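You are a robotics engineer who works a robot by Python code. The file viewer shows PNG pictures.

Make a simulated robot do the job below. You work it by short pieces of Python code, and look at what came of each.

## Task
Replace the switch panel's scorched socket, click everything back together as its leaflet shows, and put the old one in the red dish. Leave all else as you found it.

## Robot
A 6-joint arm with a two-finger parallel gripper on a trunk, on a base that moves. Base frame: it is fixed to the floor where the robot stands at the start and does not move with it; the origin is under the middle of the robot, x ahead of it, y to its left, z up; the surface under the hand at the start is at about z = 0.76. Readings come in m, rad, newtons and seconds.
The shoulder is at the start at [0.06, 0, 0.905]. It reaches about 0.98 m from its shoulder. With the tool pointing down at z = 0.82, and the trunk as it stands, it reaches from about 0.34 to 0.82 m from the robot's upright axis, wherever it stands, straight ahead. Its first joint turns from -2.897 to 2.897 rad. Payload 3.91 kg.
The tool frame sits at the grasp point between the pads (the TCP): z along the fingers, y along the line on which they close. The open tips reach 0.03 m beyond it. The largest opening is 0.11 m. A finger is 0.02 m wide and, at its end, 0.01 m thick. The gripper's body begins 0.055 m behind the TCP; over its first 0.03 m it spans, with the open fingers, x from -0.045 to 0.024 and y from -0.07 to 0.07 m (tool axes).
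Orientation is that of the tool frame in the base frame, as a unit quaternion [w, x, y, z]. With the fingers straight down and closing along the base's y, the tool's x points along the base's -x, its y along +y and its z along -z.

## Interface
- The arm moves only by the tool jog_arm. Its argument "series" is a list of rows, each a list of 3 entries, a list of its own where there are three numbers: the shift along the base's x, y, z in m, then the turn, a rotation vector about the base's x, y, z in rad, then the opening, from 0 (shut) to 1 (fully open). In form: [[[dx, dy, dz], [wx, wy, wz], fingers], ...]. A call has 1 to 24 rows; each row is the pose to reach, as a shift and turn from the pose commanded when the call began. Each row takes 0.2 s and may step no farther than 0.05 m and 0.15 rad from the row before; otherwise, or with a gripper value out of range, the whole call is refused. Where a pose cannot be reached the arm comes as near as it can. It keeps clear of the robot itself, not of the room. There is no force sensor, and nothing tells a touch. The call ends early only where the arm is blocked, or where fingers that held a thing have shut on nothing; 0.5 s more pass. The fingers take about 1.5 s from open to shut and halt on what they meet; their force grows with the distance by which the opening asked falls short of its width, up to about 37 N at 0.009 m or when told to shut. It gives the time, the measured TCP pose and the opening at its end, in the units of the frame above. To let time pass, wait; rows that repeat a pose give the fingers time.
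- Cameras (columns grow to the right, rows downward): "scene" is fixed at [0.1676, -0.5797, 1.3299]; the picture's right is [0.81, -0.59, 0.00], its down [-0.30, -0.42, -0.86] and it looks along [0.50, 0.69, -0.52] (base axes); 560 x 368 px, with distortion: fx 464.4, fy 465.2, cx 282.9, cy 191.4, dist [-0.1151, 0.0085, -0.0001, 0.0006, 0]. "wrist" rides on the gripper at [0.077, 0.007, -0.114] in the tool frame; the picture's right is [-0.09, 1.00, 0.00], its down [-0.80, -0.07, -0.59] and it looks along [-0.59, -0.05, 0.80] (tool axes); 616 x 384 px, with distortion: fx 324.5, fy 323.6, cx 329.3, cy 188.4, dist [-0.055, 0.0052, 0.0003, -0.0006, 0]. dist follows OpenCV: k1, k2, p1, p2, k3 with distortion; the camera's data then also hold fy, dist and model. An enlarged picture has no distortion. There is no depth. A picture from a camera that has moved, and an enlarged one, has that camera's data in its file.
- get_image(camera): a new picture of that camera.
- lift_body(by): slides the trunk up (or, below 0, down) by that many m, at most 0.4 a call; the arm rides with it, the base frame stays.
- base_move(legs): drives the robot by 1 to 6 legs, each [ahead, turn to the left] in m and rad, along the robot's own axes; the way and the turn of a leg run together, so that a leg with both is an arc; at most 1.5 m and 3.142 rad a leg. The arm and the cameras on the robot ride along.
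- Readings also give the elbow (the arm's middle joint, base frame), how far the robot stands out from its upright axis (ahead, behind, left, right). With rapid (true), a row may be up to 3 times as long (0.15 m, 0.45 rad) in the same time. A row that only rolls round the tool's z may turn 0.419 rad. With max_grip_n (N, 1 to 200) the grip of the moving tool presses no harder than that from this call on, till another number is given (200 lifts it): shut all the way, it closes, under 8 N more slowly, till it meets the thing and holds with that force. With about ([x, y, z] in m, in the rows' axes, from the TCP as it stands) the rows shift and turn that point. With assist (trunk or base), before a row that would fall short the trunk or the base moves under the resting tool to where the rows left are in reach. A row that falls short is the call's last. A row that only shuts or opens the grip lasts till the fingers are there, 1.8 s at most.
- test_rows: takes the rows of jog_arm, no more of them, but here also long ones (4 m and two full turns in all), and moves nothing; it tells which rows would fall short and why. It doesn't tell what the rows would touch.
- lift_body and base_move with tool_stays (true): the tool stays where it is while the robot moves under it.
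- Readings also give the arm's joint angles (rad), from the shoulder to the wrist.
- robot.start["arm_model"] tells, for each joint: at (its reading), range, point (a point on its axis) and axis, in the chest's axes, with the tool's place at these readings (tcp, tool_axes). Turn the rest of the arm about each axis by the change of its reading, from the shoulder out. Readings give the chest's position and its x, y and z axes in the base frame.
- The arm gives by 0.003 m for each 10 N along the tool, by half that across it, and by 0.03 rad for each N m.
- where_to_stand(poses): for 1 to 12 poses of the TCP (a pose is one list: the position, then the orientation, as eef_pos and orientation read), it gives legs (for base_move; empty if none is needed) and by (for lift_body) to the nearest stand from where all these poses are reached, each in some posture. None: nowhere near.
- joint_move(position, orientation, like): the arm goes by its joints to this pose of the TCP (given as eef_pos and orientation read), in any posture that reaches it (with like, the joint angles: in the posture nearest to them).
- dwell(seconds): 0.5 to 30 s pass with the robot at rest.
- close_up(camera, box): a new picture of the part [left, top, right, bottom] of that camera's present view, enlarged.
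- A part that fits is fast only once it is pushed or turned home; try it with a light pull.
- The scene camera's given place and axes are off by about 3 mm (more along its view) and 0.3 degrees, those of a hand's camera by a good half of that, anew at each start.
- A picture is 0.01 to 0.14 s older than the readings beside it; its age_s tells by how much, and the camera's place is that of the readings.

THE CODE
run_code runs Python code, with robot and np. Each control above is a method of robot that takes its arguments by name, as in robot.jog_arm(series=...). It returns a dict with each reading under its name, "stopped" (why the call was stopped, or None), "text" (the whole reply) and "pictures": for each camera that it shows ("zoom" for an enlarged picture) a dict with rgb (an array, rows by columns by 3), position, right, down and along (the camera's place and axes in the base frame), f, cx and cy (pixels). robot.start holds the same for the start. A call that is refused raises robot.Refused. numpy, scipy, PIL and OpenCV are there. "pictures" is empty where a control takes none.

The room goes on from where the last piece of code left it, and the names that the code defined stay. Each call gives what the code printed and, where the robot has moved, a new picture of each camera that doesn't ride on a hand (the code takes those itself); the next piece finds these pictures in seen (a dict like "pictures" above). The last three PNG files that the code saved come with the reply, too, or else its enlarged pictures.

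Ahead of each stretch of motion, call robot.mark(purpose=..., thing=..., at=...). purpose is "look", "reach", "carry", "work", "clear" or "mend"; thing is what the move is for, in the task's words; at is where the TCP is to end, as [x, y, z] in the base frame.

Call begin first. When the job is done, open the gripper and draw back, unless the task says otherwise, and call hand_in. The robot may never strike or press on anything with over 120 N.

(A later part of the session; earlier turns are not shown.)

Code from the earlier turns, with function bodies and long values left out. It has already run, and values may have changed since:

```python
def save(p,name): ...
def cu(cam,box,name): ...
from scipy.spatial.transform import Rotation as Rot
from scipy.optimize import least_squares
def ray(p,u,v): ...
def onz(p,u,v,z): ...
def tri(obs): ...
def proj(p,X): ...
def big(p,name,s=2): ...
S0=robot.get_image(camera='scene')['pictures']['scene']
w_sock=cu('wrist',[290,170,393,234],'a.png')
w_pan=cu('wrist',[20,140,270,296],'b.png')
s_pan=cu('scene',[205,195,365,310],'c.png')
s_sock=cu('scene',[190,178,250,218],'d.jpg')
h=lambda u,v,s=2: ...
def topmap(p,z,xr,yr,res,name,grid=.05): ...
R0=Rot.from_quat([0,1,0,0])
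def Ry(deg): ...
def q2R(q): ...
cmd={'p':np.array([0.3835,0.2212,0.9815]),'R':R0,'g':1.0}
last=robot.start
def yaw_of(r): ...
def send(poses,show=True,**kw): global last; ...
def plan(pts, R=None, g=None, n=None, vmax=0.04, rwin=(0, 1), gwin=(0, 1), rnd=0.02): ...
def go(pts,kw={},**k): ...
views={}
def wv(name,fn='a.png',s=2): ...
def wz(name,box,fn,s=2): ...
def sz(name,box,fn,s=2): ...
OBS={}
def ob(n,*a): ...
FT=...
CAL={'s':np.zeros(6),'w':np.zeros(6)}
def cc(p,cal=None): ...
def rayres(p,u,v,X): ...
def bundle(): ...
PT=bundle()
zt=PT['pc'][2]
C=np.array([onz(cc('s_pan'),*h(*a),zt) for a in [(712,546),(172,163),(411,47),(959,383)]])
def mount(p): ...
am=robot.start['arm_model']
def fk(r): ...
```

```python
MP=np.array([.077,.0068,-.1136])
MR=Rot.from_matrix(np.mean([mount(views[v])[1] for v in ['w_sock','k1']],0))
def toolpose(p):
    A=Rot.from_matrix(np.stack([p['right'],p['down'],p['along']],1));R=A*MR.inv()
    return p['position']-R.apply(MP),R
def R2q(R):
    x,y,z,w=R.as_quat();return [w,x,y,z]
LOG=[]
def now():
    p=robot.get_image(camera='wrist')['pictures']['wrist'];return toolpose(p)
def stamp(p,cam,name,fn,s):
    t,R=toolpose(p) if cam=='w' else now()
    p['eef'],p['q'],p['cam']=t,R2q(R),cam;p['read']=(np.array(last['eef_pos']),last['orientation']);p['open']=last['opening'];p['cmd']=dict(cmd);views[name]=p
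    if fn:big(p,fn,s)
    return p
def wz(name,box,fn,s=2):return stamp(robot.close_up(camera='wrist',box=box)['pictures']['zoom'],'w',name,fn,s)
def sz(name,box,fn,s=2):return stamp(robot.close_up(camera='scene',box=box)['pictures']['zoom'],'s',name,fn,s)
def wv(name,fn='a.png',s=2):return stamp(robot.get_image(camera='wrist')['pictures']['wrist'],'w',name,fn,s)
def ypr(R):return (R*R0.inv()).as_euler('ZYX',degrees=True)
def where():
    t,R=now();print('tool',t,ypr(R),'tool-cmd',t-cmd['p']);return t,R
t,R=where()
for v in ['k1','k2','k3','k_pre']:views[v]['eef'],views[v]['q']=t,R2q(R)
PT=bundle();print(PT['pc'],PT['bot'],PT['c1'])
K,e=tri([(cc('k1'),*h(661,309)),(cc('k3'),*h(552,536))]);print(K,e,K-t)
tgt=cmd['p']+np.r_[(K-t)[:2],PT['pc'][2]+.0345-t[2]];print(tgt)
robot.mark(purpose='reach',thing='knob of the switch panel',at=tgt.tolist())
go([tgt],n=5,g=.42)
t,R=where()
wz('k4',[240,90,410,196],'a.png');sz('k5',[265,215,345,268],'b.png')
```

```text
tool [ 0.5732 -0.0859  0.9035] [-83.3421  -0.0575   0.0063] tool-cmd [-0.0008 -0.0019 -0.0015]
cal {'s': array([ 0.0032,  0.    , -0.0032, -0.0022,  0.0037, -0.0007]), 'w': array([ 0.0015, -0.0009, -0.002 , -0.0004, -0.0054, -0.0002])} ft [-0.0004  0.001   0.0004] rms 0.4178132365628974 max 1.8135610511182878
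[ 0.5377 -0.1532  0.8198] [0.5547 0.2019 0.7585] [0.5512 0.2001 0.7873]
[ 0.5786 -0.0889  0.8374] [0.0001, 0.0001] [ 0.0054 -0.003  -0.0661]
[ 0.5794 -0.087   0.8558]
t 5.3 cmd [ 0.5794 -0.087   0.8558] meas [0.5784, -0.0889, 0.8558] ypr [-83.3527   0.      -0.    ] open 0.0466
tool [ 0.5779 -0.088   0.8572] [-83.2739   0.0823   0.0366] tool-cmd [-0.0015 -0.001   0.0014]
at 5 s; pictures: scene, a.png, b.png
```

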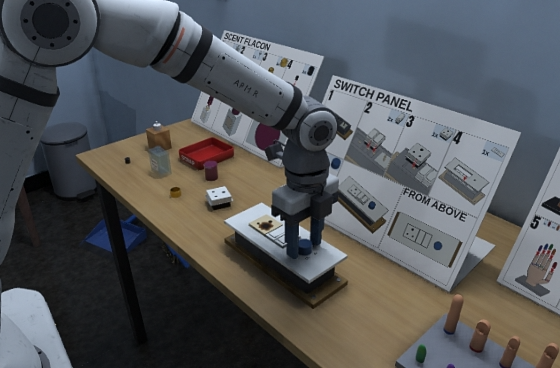

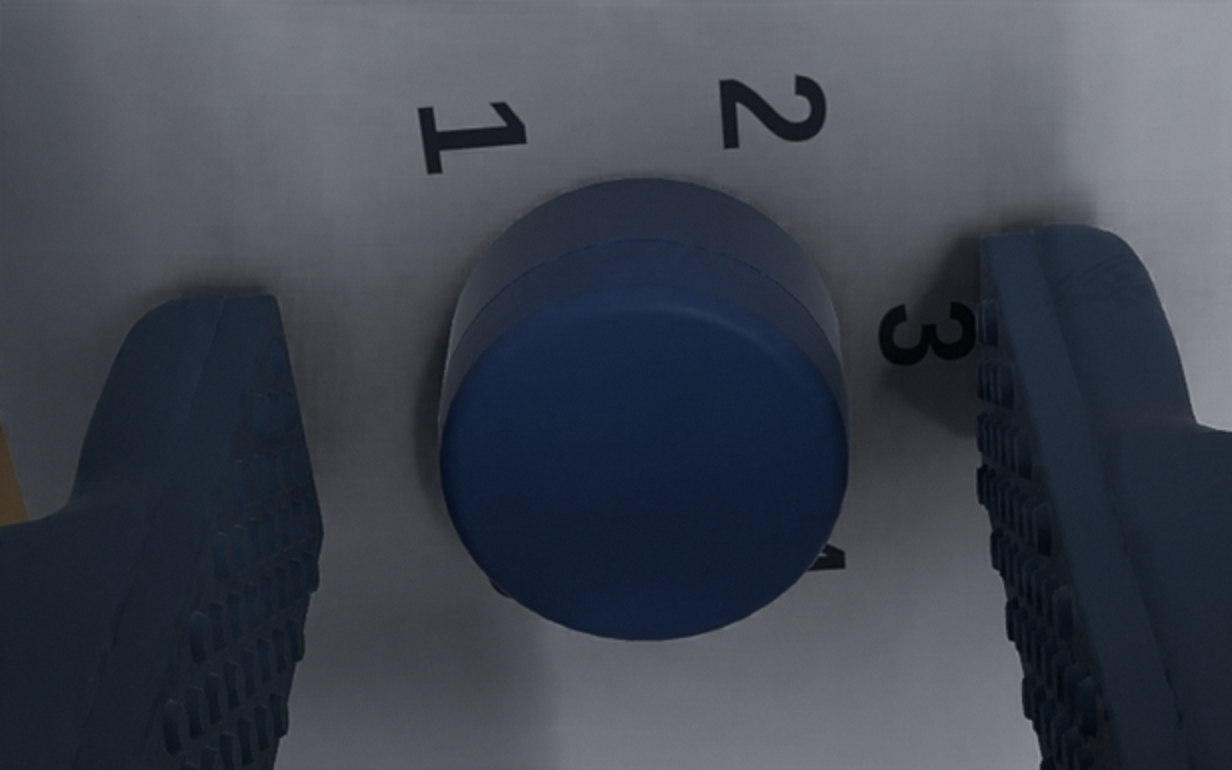

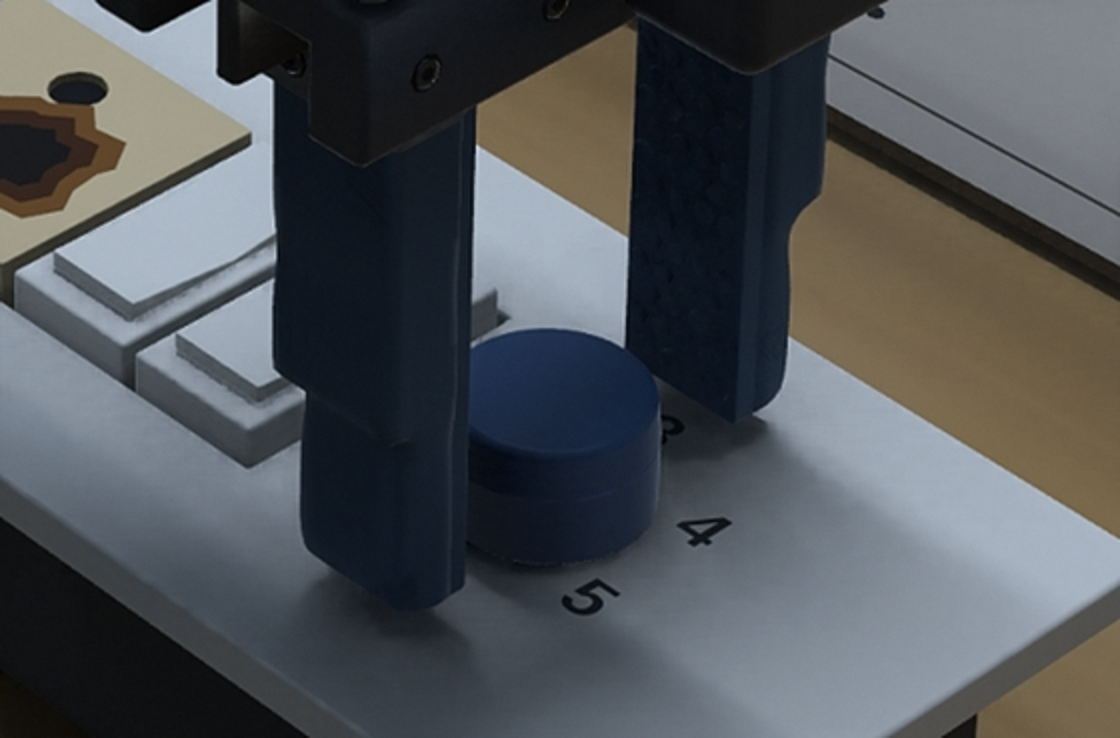

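```python
def grip(g,**kw): return send([(cmd['p'],cmd['R'],g)],**kw)
robot.mark(purpose='work',thing='knob: grip it and pull it off its shaft',at=(cmd['p']+[0,0,.035]).tolist())
grip(0)
where();KNOB=dict(cmd)
wz('k6',[240,90,410,196],'a.png');sz('k7',[265,215,345,268],None);wv('k6f',None)
go([cmd['p']+[0,0,.035]],n=8)
where()
wz('k8',[240,60,430,190],'b.png');sz('k9',[265,205,345,268],'c.png')
```

```text
t 6.0 cmd [ 0.5794 -0.087   0.8558] meas [0.5789, -0.0889, 0.8555] ypr [-83.3527   0.      -0.    ] open 0.0269
tool [ 0.5785 -0.088   0.8569] [-83.2615   0.0749   0.0854] tool-cmd [-0.0009 -0.001   0.0011]
t 8.1 cmd [ 0.5794 -0.087   0.8908] meas [0.5792, -0.088, 0.8905] ypr [-83.3527   0.      -0.    ] open 0.0269
tool [ 0.5794 -0.0871  0.8897] [-83.2394  -0.0219  -0.0145] tool-cmd [-0.     -0.0001 -0.0011]
at 8 s; pictures: scene, a.png, b.png, c.png
```

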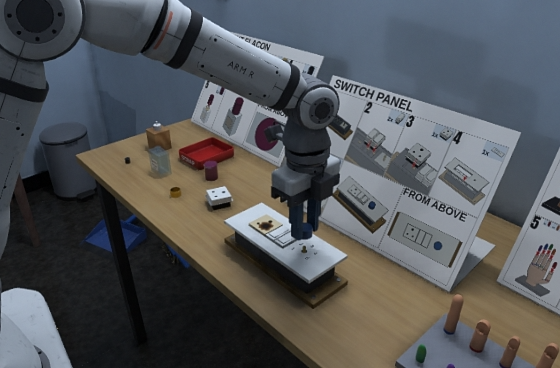

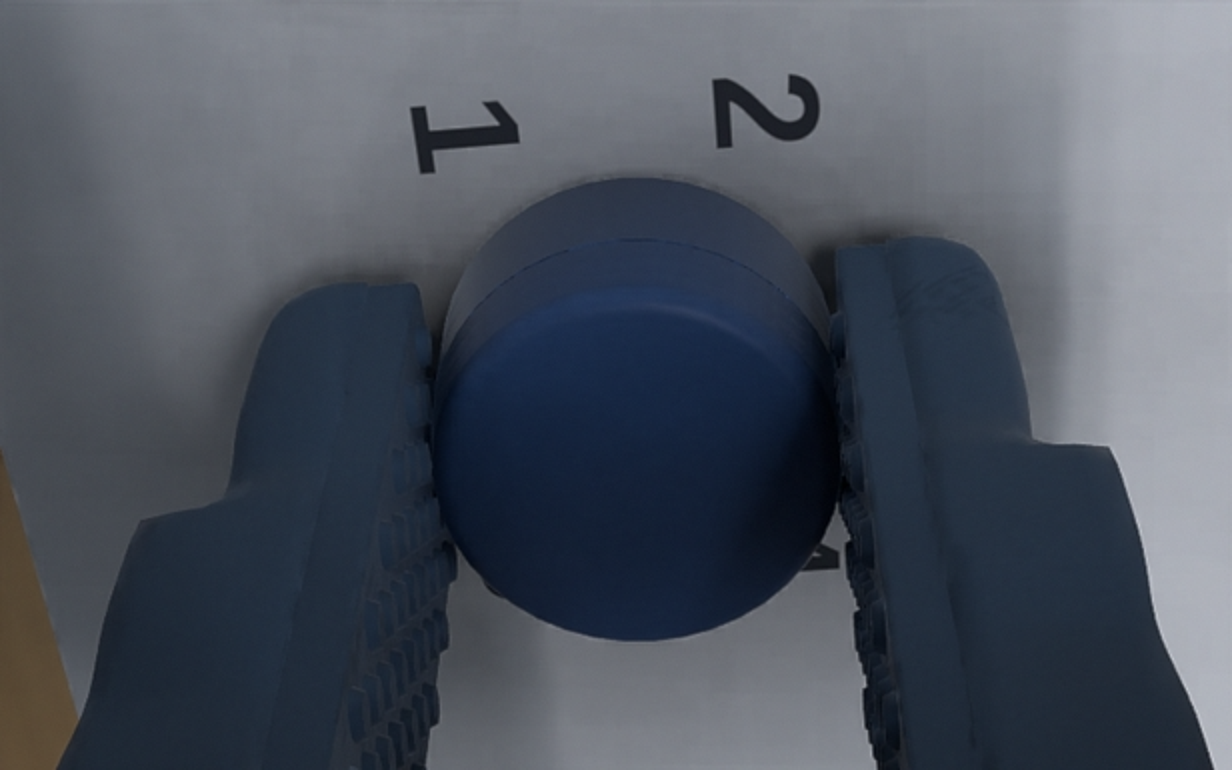

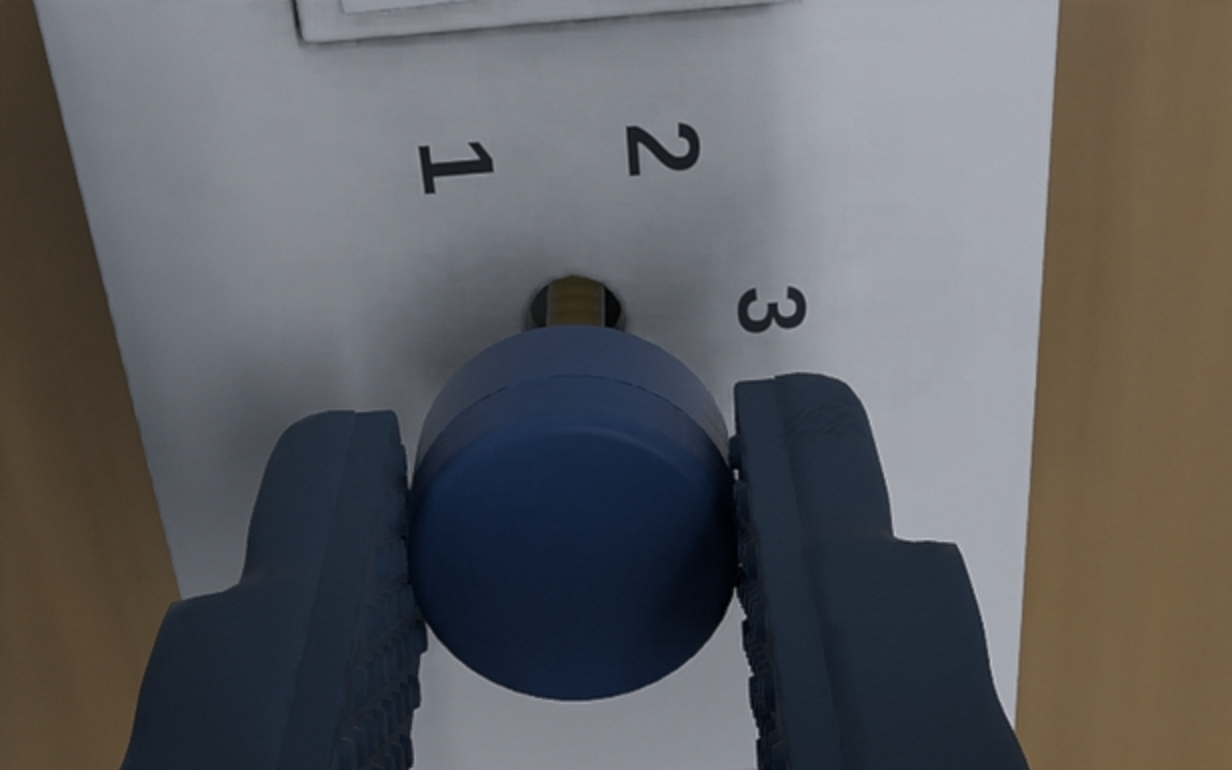

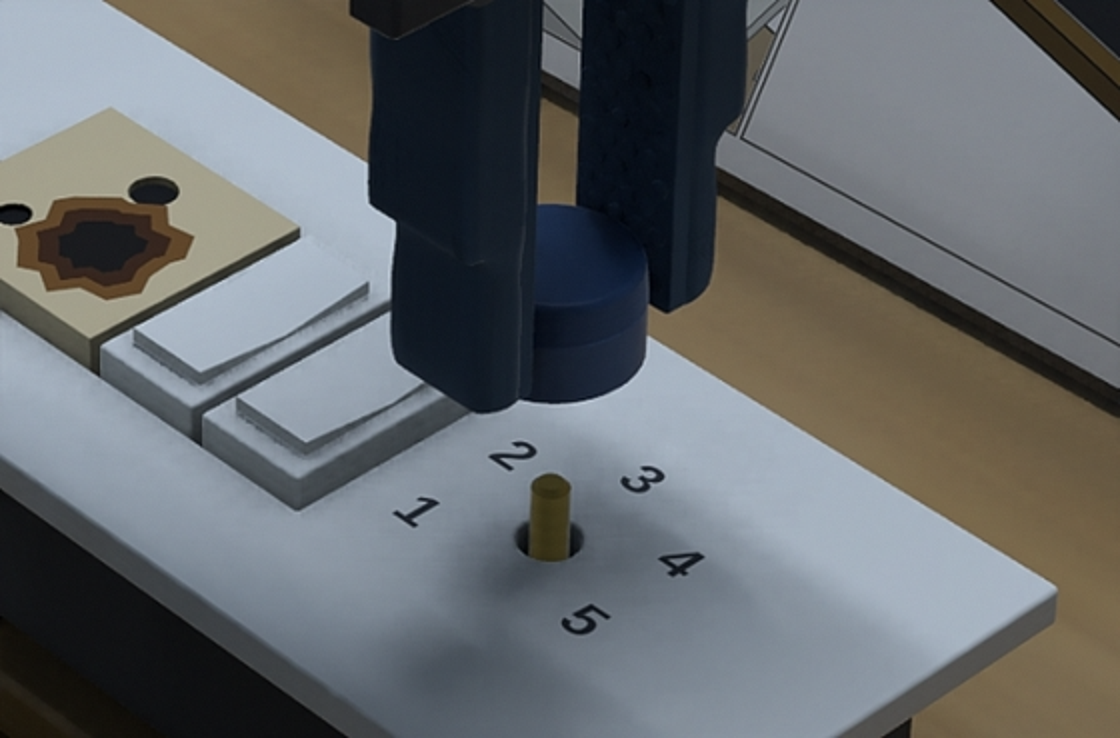

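```python
KP=np.array([0.49,0.125,0.7962])
robot.mark(purpose='carry',thing='knob, to a free spot on the table',at=KP.tolist())
go([[KP[0],KP[1],0.892],KP],rnd=.05,n=14)
where()
wz('k10',[240,90,410,196],'a.png');wv('k10f','c.png')
u,v=proj(S0,[0.49,0.125,0.77])[0];sz('k11',[int(u-40),int(v-30),int(u+40),int(v+23)],'b.png')
```

```text
t 11.3 cmd [0.49   0.125  0.7962] meas [0.4902, 0.1244, 0.7947] ypr [-83.3527   0.0762  -0.0856] open 0.0269
tool [0.4899 0.1234 0.7954] [-83.2512  -0.008    0.0676] tool-cmd [-0.0001 -0.0016 -0.0008]
at 11 s; pictures: scene, a.png, c.png, b.png
```

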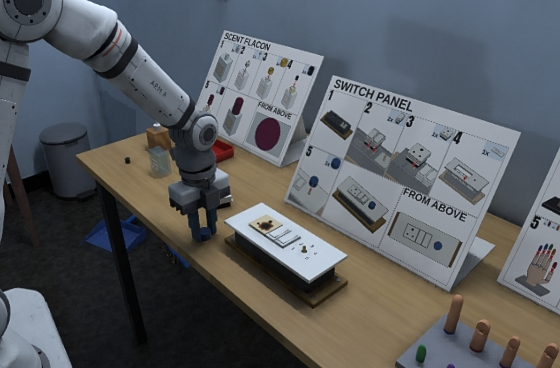

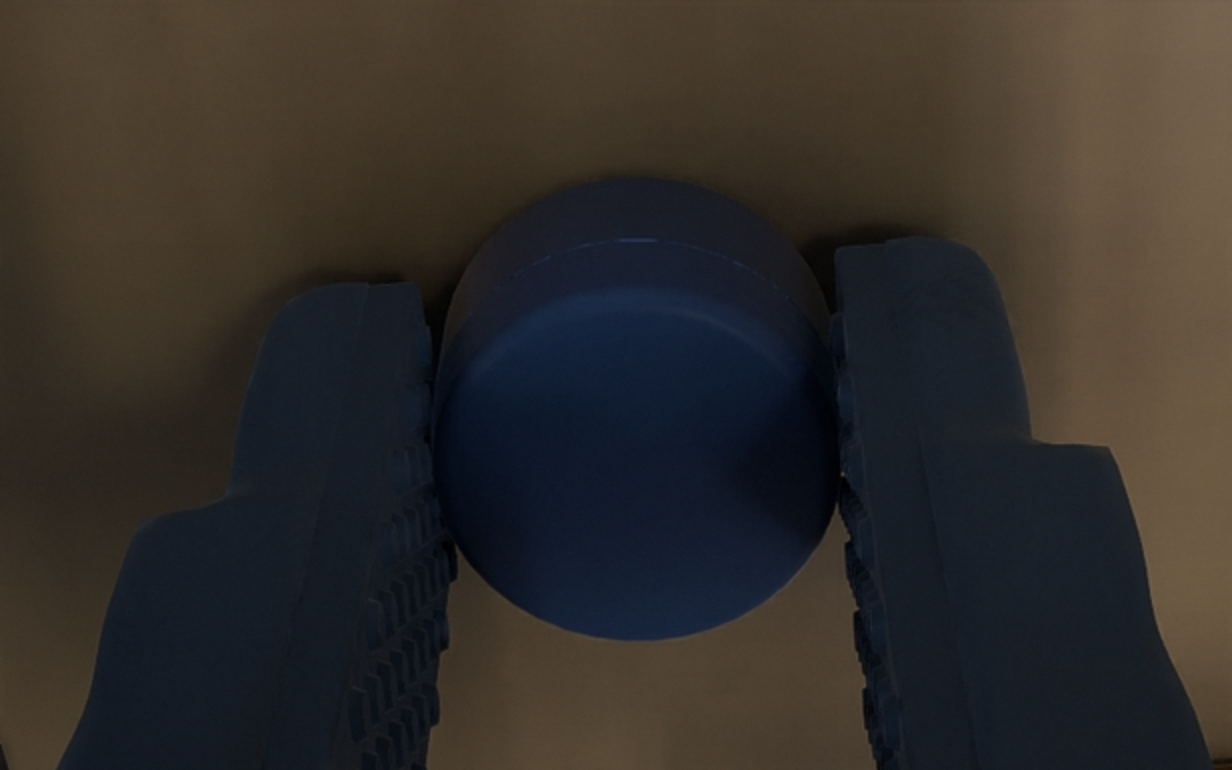

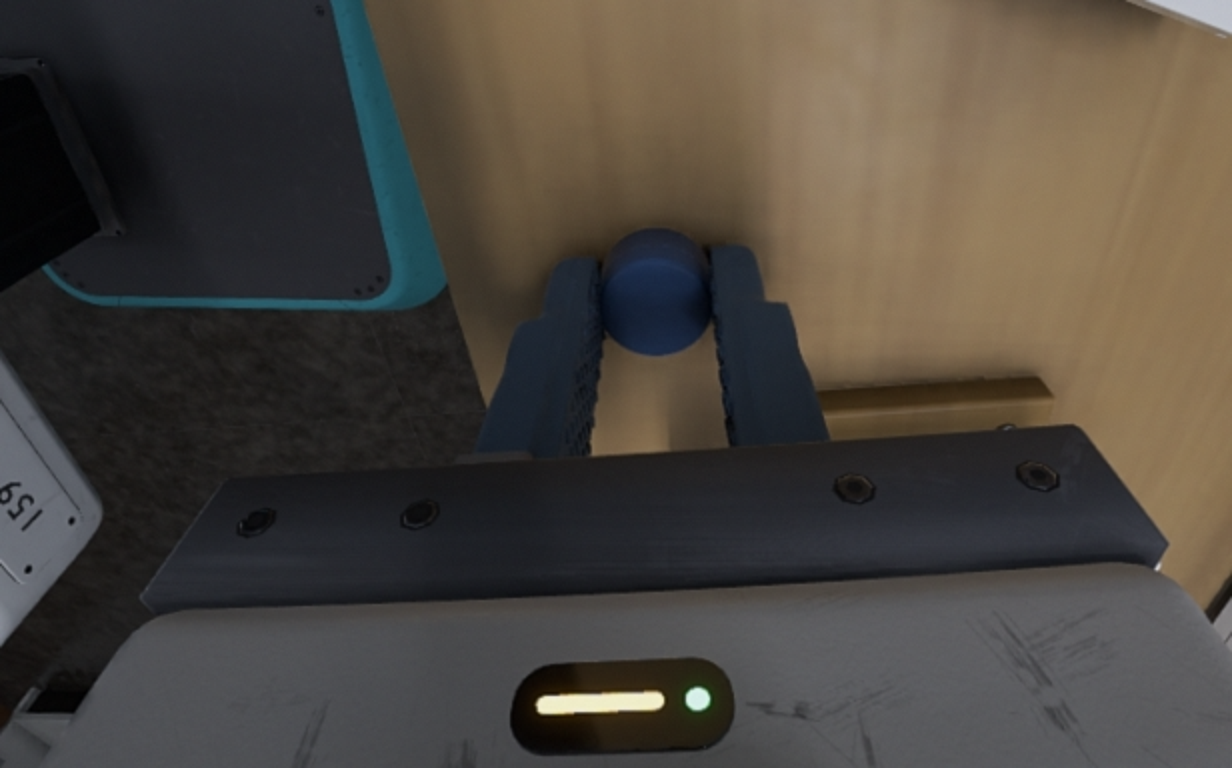

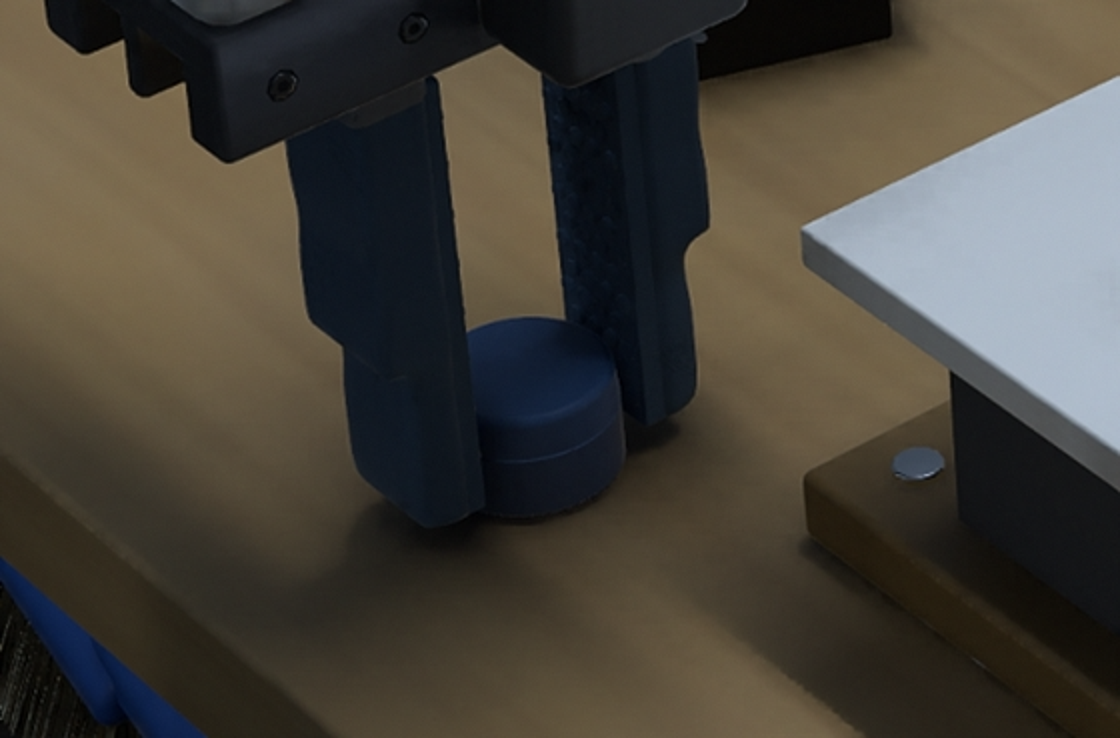

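```python
robot.mark(purpose='clear',thing='knob',at=(KP+[0,0,.06]).tolist())
grip(.42)
where()
wz('k12',[240,90,410,196],'a.png');sz('k13',[int(u-40),int(v-30),int(u+40),int(v+23)],'b.png')
sz('pl0',[215,195,355,287],'c.png')
```

```text
t 12.0 cmd [0.49   0.125  0.7962] meas [0.4901, 0.1258, 0.7953] ypr [-83.3527   0.0762  -0.0856] open 0.046
tool [0.4908 0.124  0.7963] [-83.2979  -0.0705  -0.0001] tool-cmd [ 0.0008 -0.001   0.0001]
at 12 s; pictures: scene, a.png, b.png, c.png
```

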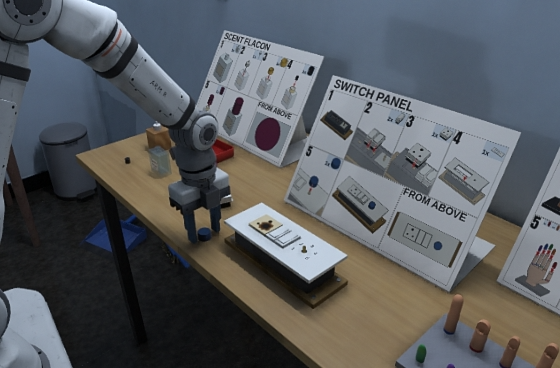

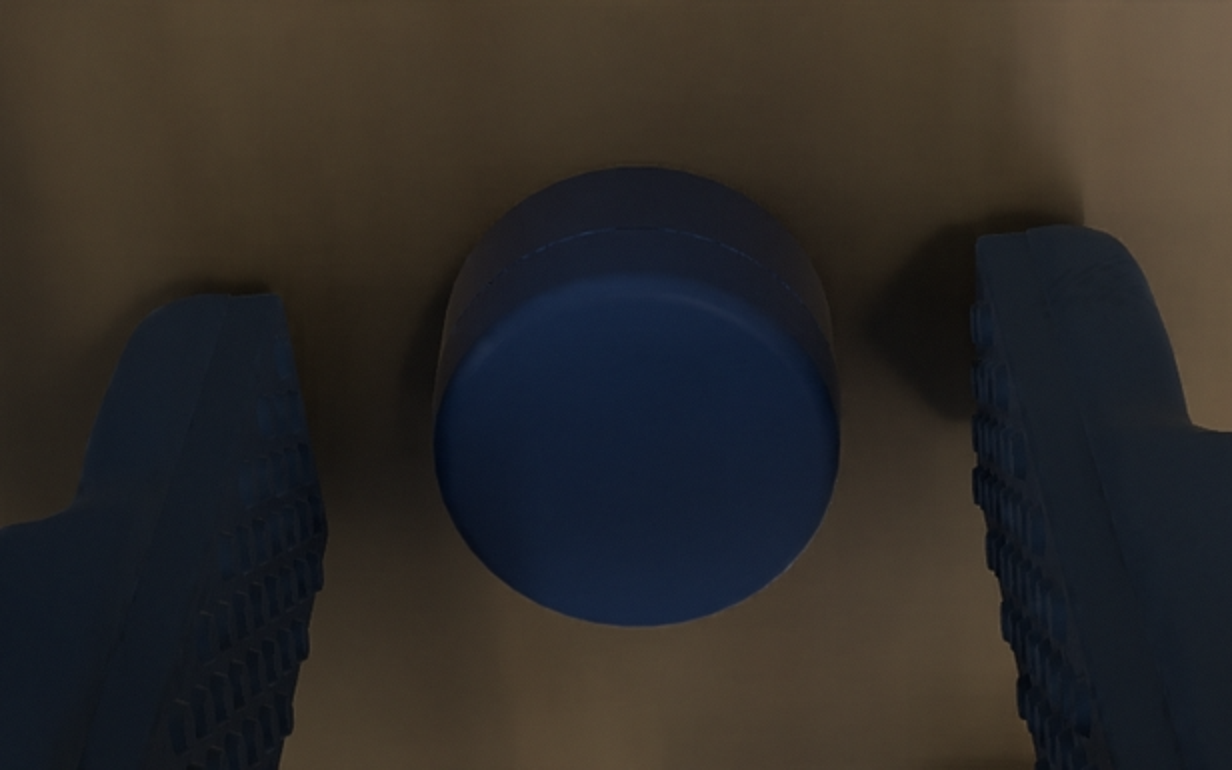

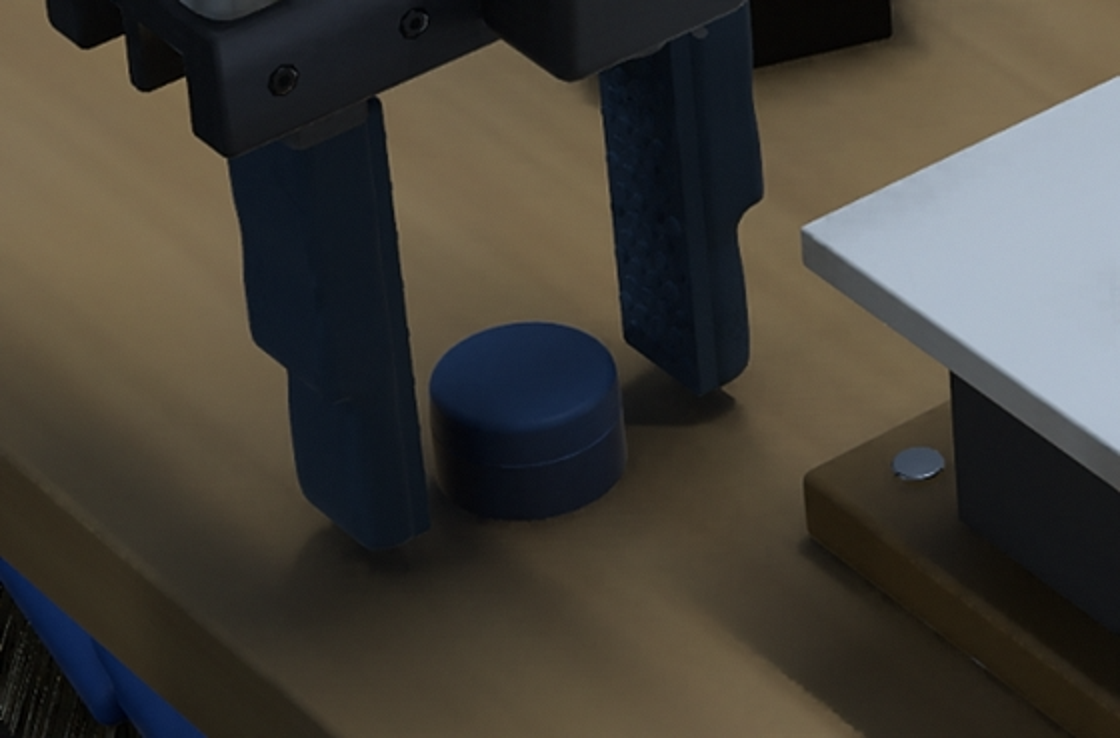

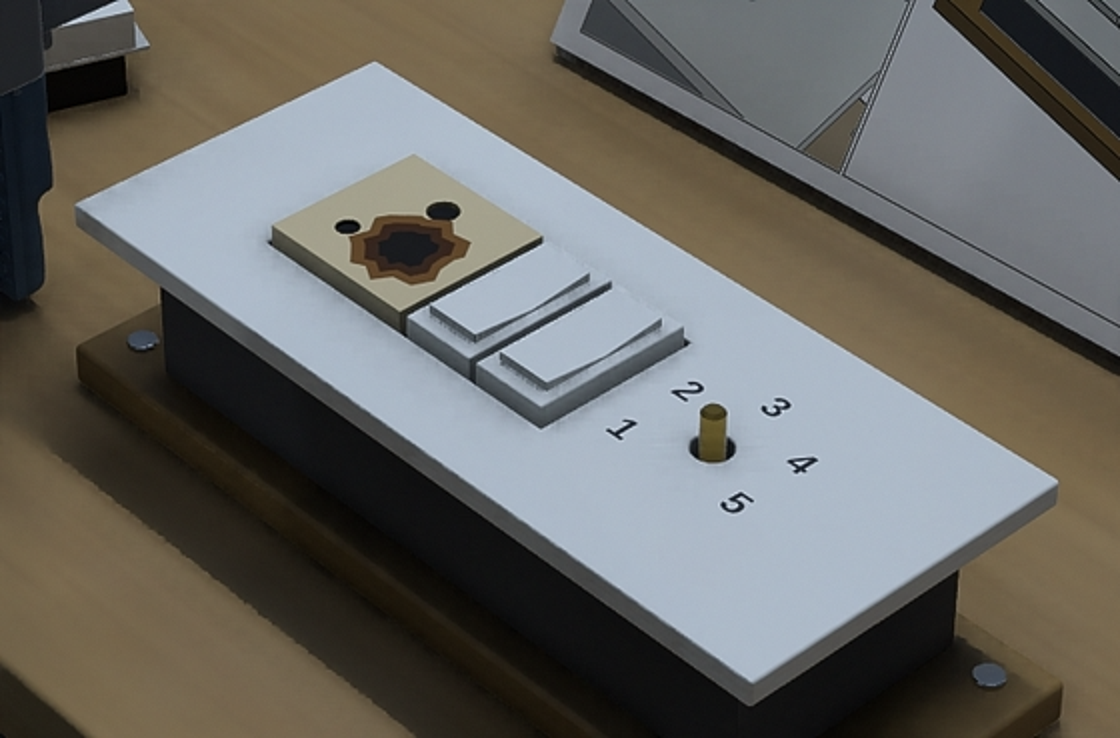

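```python
YAW=-83.6
PL=np.array([0.5736,-0.0314,0.8452])
robot.mark(purpose='reach',thing='cover plate of the switch panel',at=PL.tolist())
go([[KP[0],KP[1],0.897],[PL[0],PL[1],0.9],PL],rnd=.03,n=16,R=Ry(YAW),g=1,gwin=(.1,.55))
where()
wz('p1',[130,20,530,270],'a.png');sz('p2',[215,195,355,287],'b.png');sz('p3',[250,215,320,261],'c.png')
```

```text
t 15.7 cmd [ 0.5736 -0.0314  0.8452] meas [0.5746, -0.0316, 0.8453] ypr [-83.7616   0.0765  -0.0853] open 0.1102
tool [ 0.5737 -0.031   0.8461] [-83.6183  -0.0159  -0.1596] tool-cmd [0.0001 0.0004 0.0009]
at 16 s; pictures: scene, a.png, b.png, c.png
```

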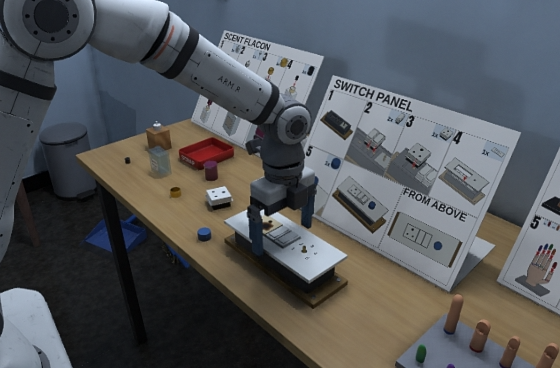

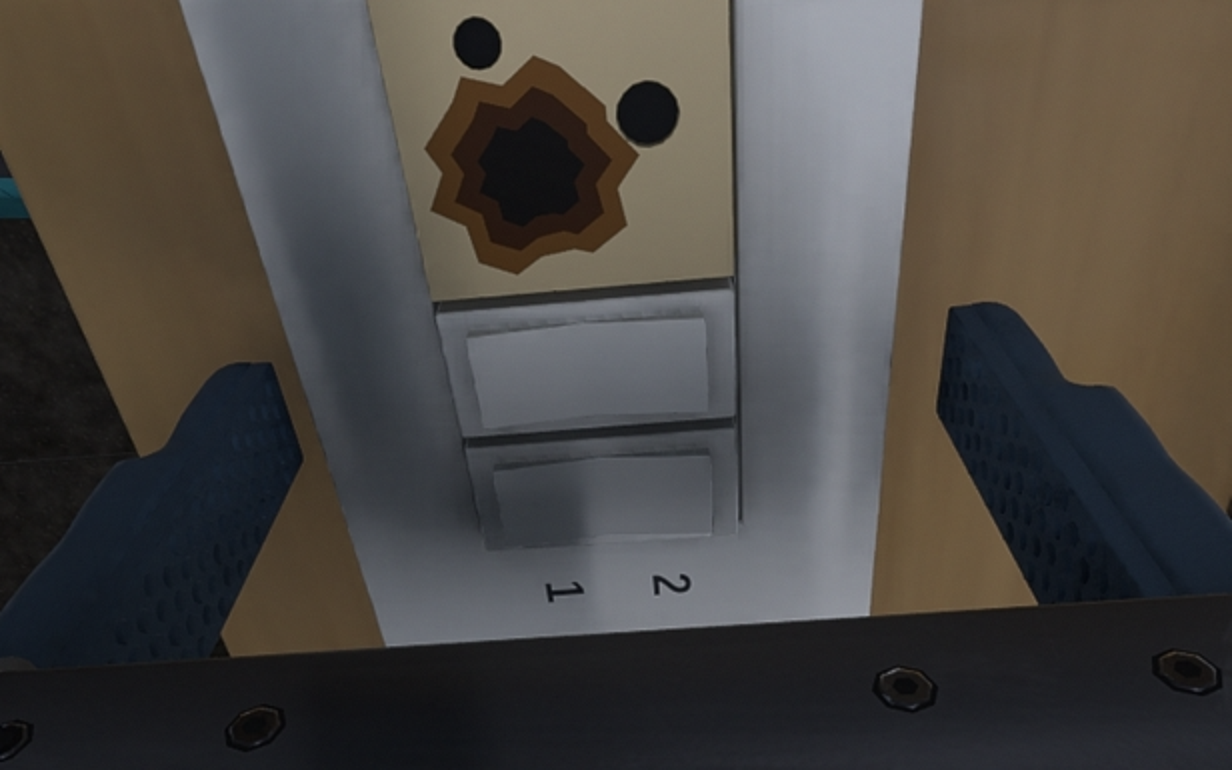

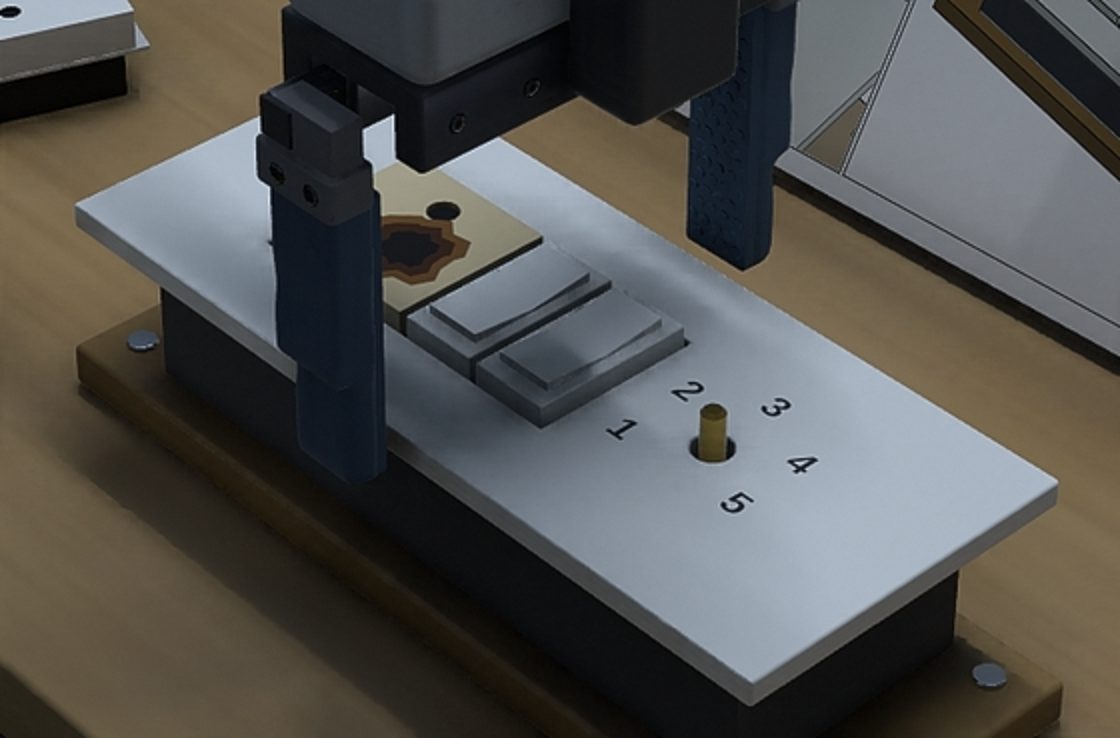

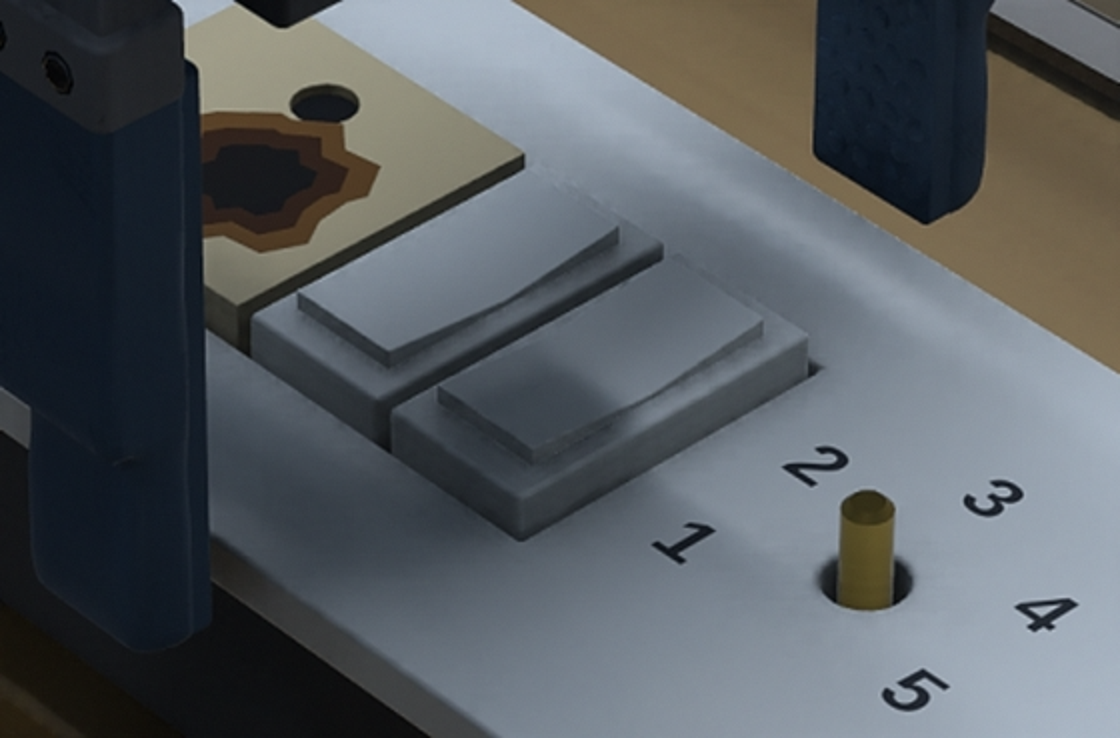

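```python
def tv(name):
    # calibrated view expressed in the tool frame
    p=cc(name);R=q2R(p['q']).inv();q=dict(p)
    q['position']=R.apply(p['position']-p['eef'])
    for k in('right','down','along'):q[k]=R.apply(p[k])
    return q
T=tv('p1')
for z in(.024,.025,.026):
    E=np.array([onz(T,*h(*a),z) for a in[(180,0),(386,645),(924,0),(870,614)]])
    l=np.polyfit(E[:2,0],E[:2,1],1);r=np.polyfit(E[2:,0],E[2:,1],1);print(z,np.degrees(l[0]),np.degrees(r[0]),l[1],r[1],r[1]-l[1])
print(np.array([onz(T,*h(*a),.0304) for a in[(271,363),(303,458),(949,307),(937,410)]]))
```

```text
0.024 0.04489785655422428 -0.0032389297223519285 -0.0493338704696803 0.045549580945875384 0.09488345141555568
0.025 0.04489785655421402 -0.00323892972235726 -0.049750083054200686 0.04581703161082859 0.09556711466502928
0.026 0.044897856554217956 -0.0032389297223435285 -0.050166295638721076 0.046084482275781866 0.09625077791450294
[[ 0.0098 -0.0562  0.0304]
 [-0.0092 -0.0562  0.0304]
 [ 0.0097  0.0556  0.0304]
 [-0.0094  0.0557  0.0304]]
at 16 s; pictures: none, as the robot has not moved
```

```python
PL=cmd['p']+cmd['R'].apply([0,-.0016,.0002])
robot.mark(purpose='work',thing='cover plate: grip its edges and pull it off',at=(PL+[0,0,.03]).tolist())
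send([(PL,cmd['R'],.95),(PL,cmd['R'],0)])
where();PLATE=dict(cmd)
wz('p4',[130,20,530,270],'a.png');sz('p5',[215,195,355,287],None);sz('p6',[240,215,320,268],'b.png');wv('p4f',None)
```

```text
t 17.3 cmd [ 0.572  -0.0316  0.845 ] meas [0.5731, -0.0316, 0.8445] ypr [-83.7616   0.1617  -0.0088] open 0.0951
tool [ 0.5732 -0.0316  0.8462] [-83.5513  -0.0008  -0.1659] tool-cmd [ 0.0012 -0.      0.0012]
at 17 s; pictures: scene, a.png, b.png
```

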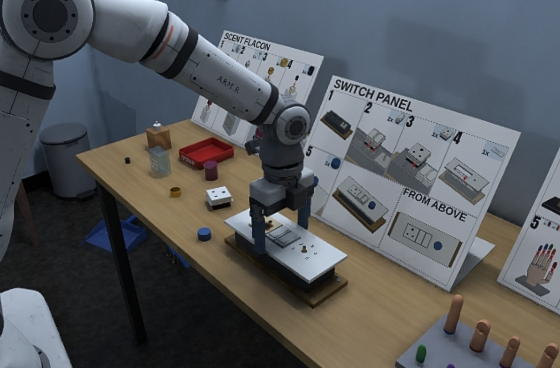

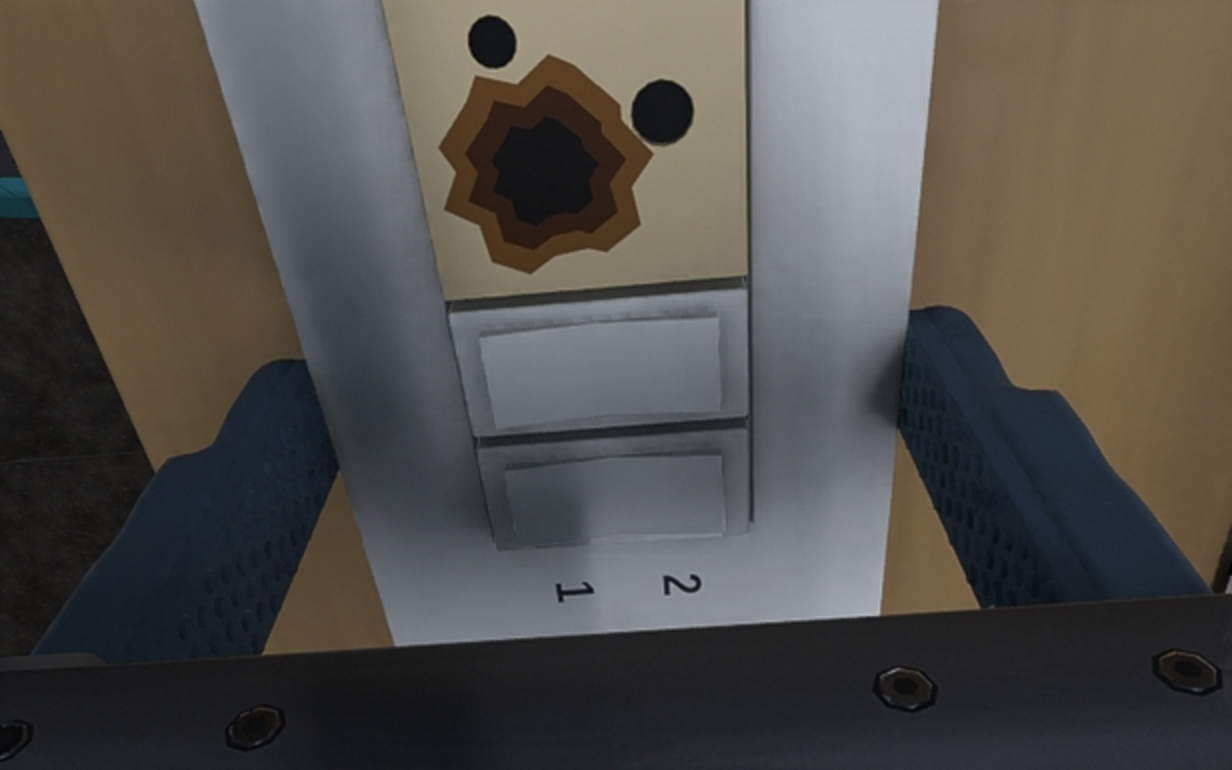

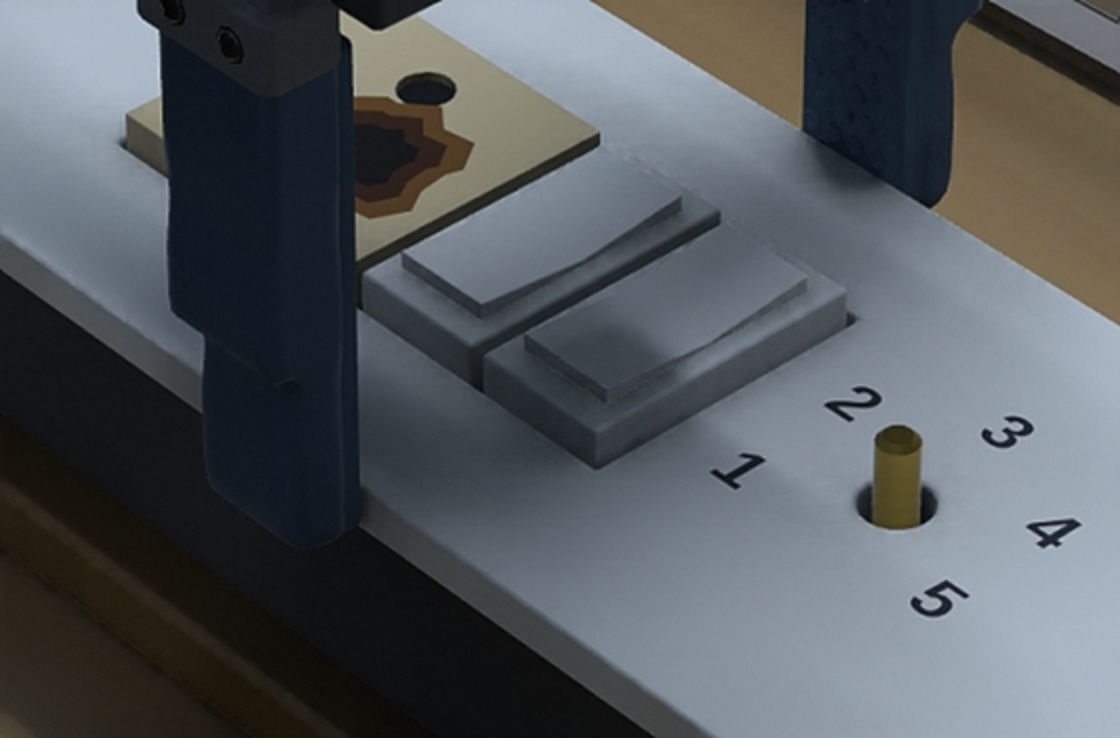

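```python
p0=cmd['p'].copy()
send([(p0+[0,0,z],cmd['R'],0) for z in(.0015,.004,.007,.011,.016,.023,.031,.037,.04)])
where()
wz('p7',[130,20,530,270],'a.png');sz('p8',[205,175,365,300],'b.png');sz('free',[320,240,500,366],'c.png')
```

```text
t 20.1 cmd [ 0.572  -0.0316  0.885 ] meas [0.5734, -0.0322, 0.885] ypr [-83.6763   0.1618  -0.0089] open 0.0951
tool [ 0.5712 -0.0315  0.8852] [-83.7029   0.0433  -0.28  ] tool-cmd [-0.0008  0.0001  0.0002]
at 20 s; pictures: scene, a.png, b.png, c.png
```

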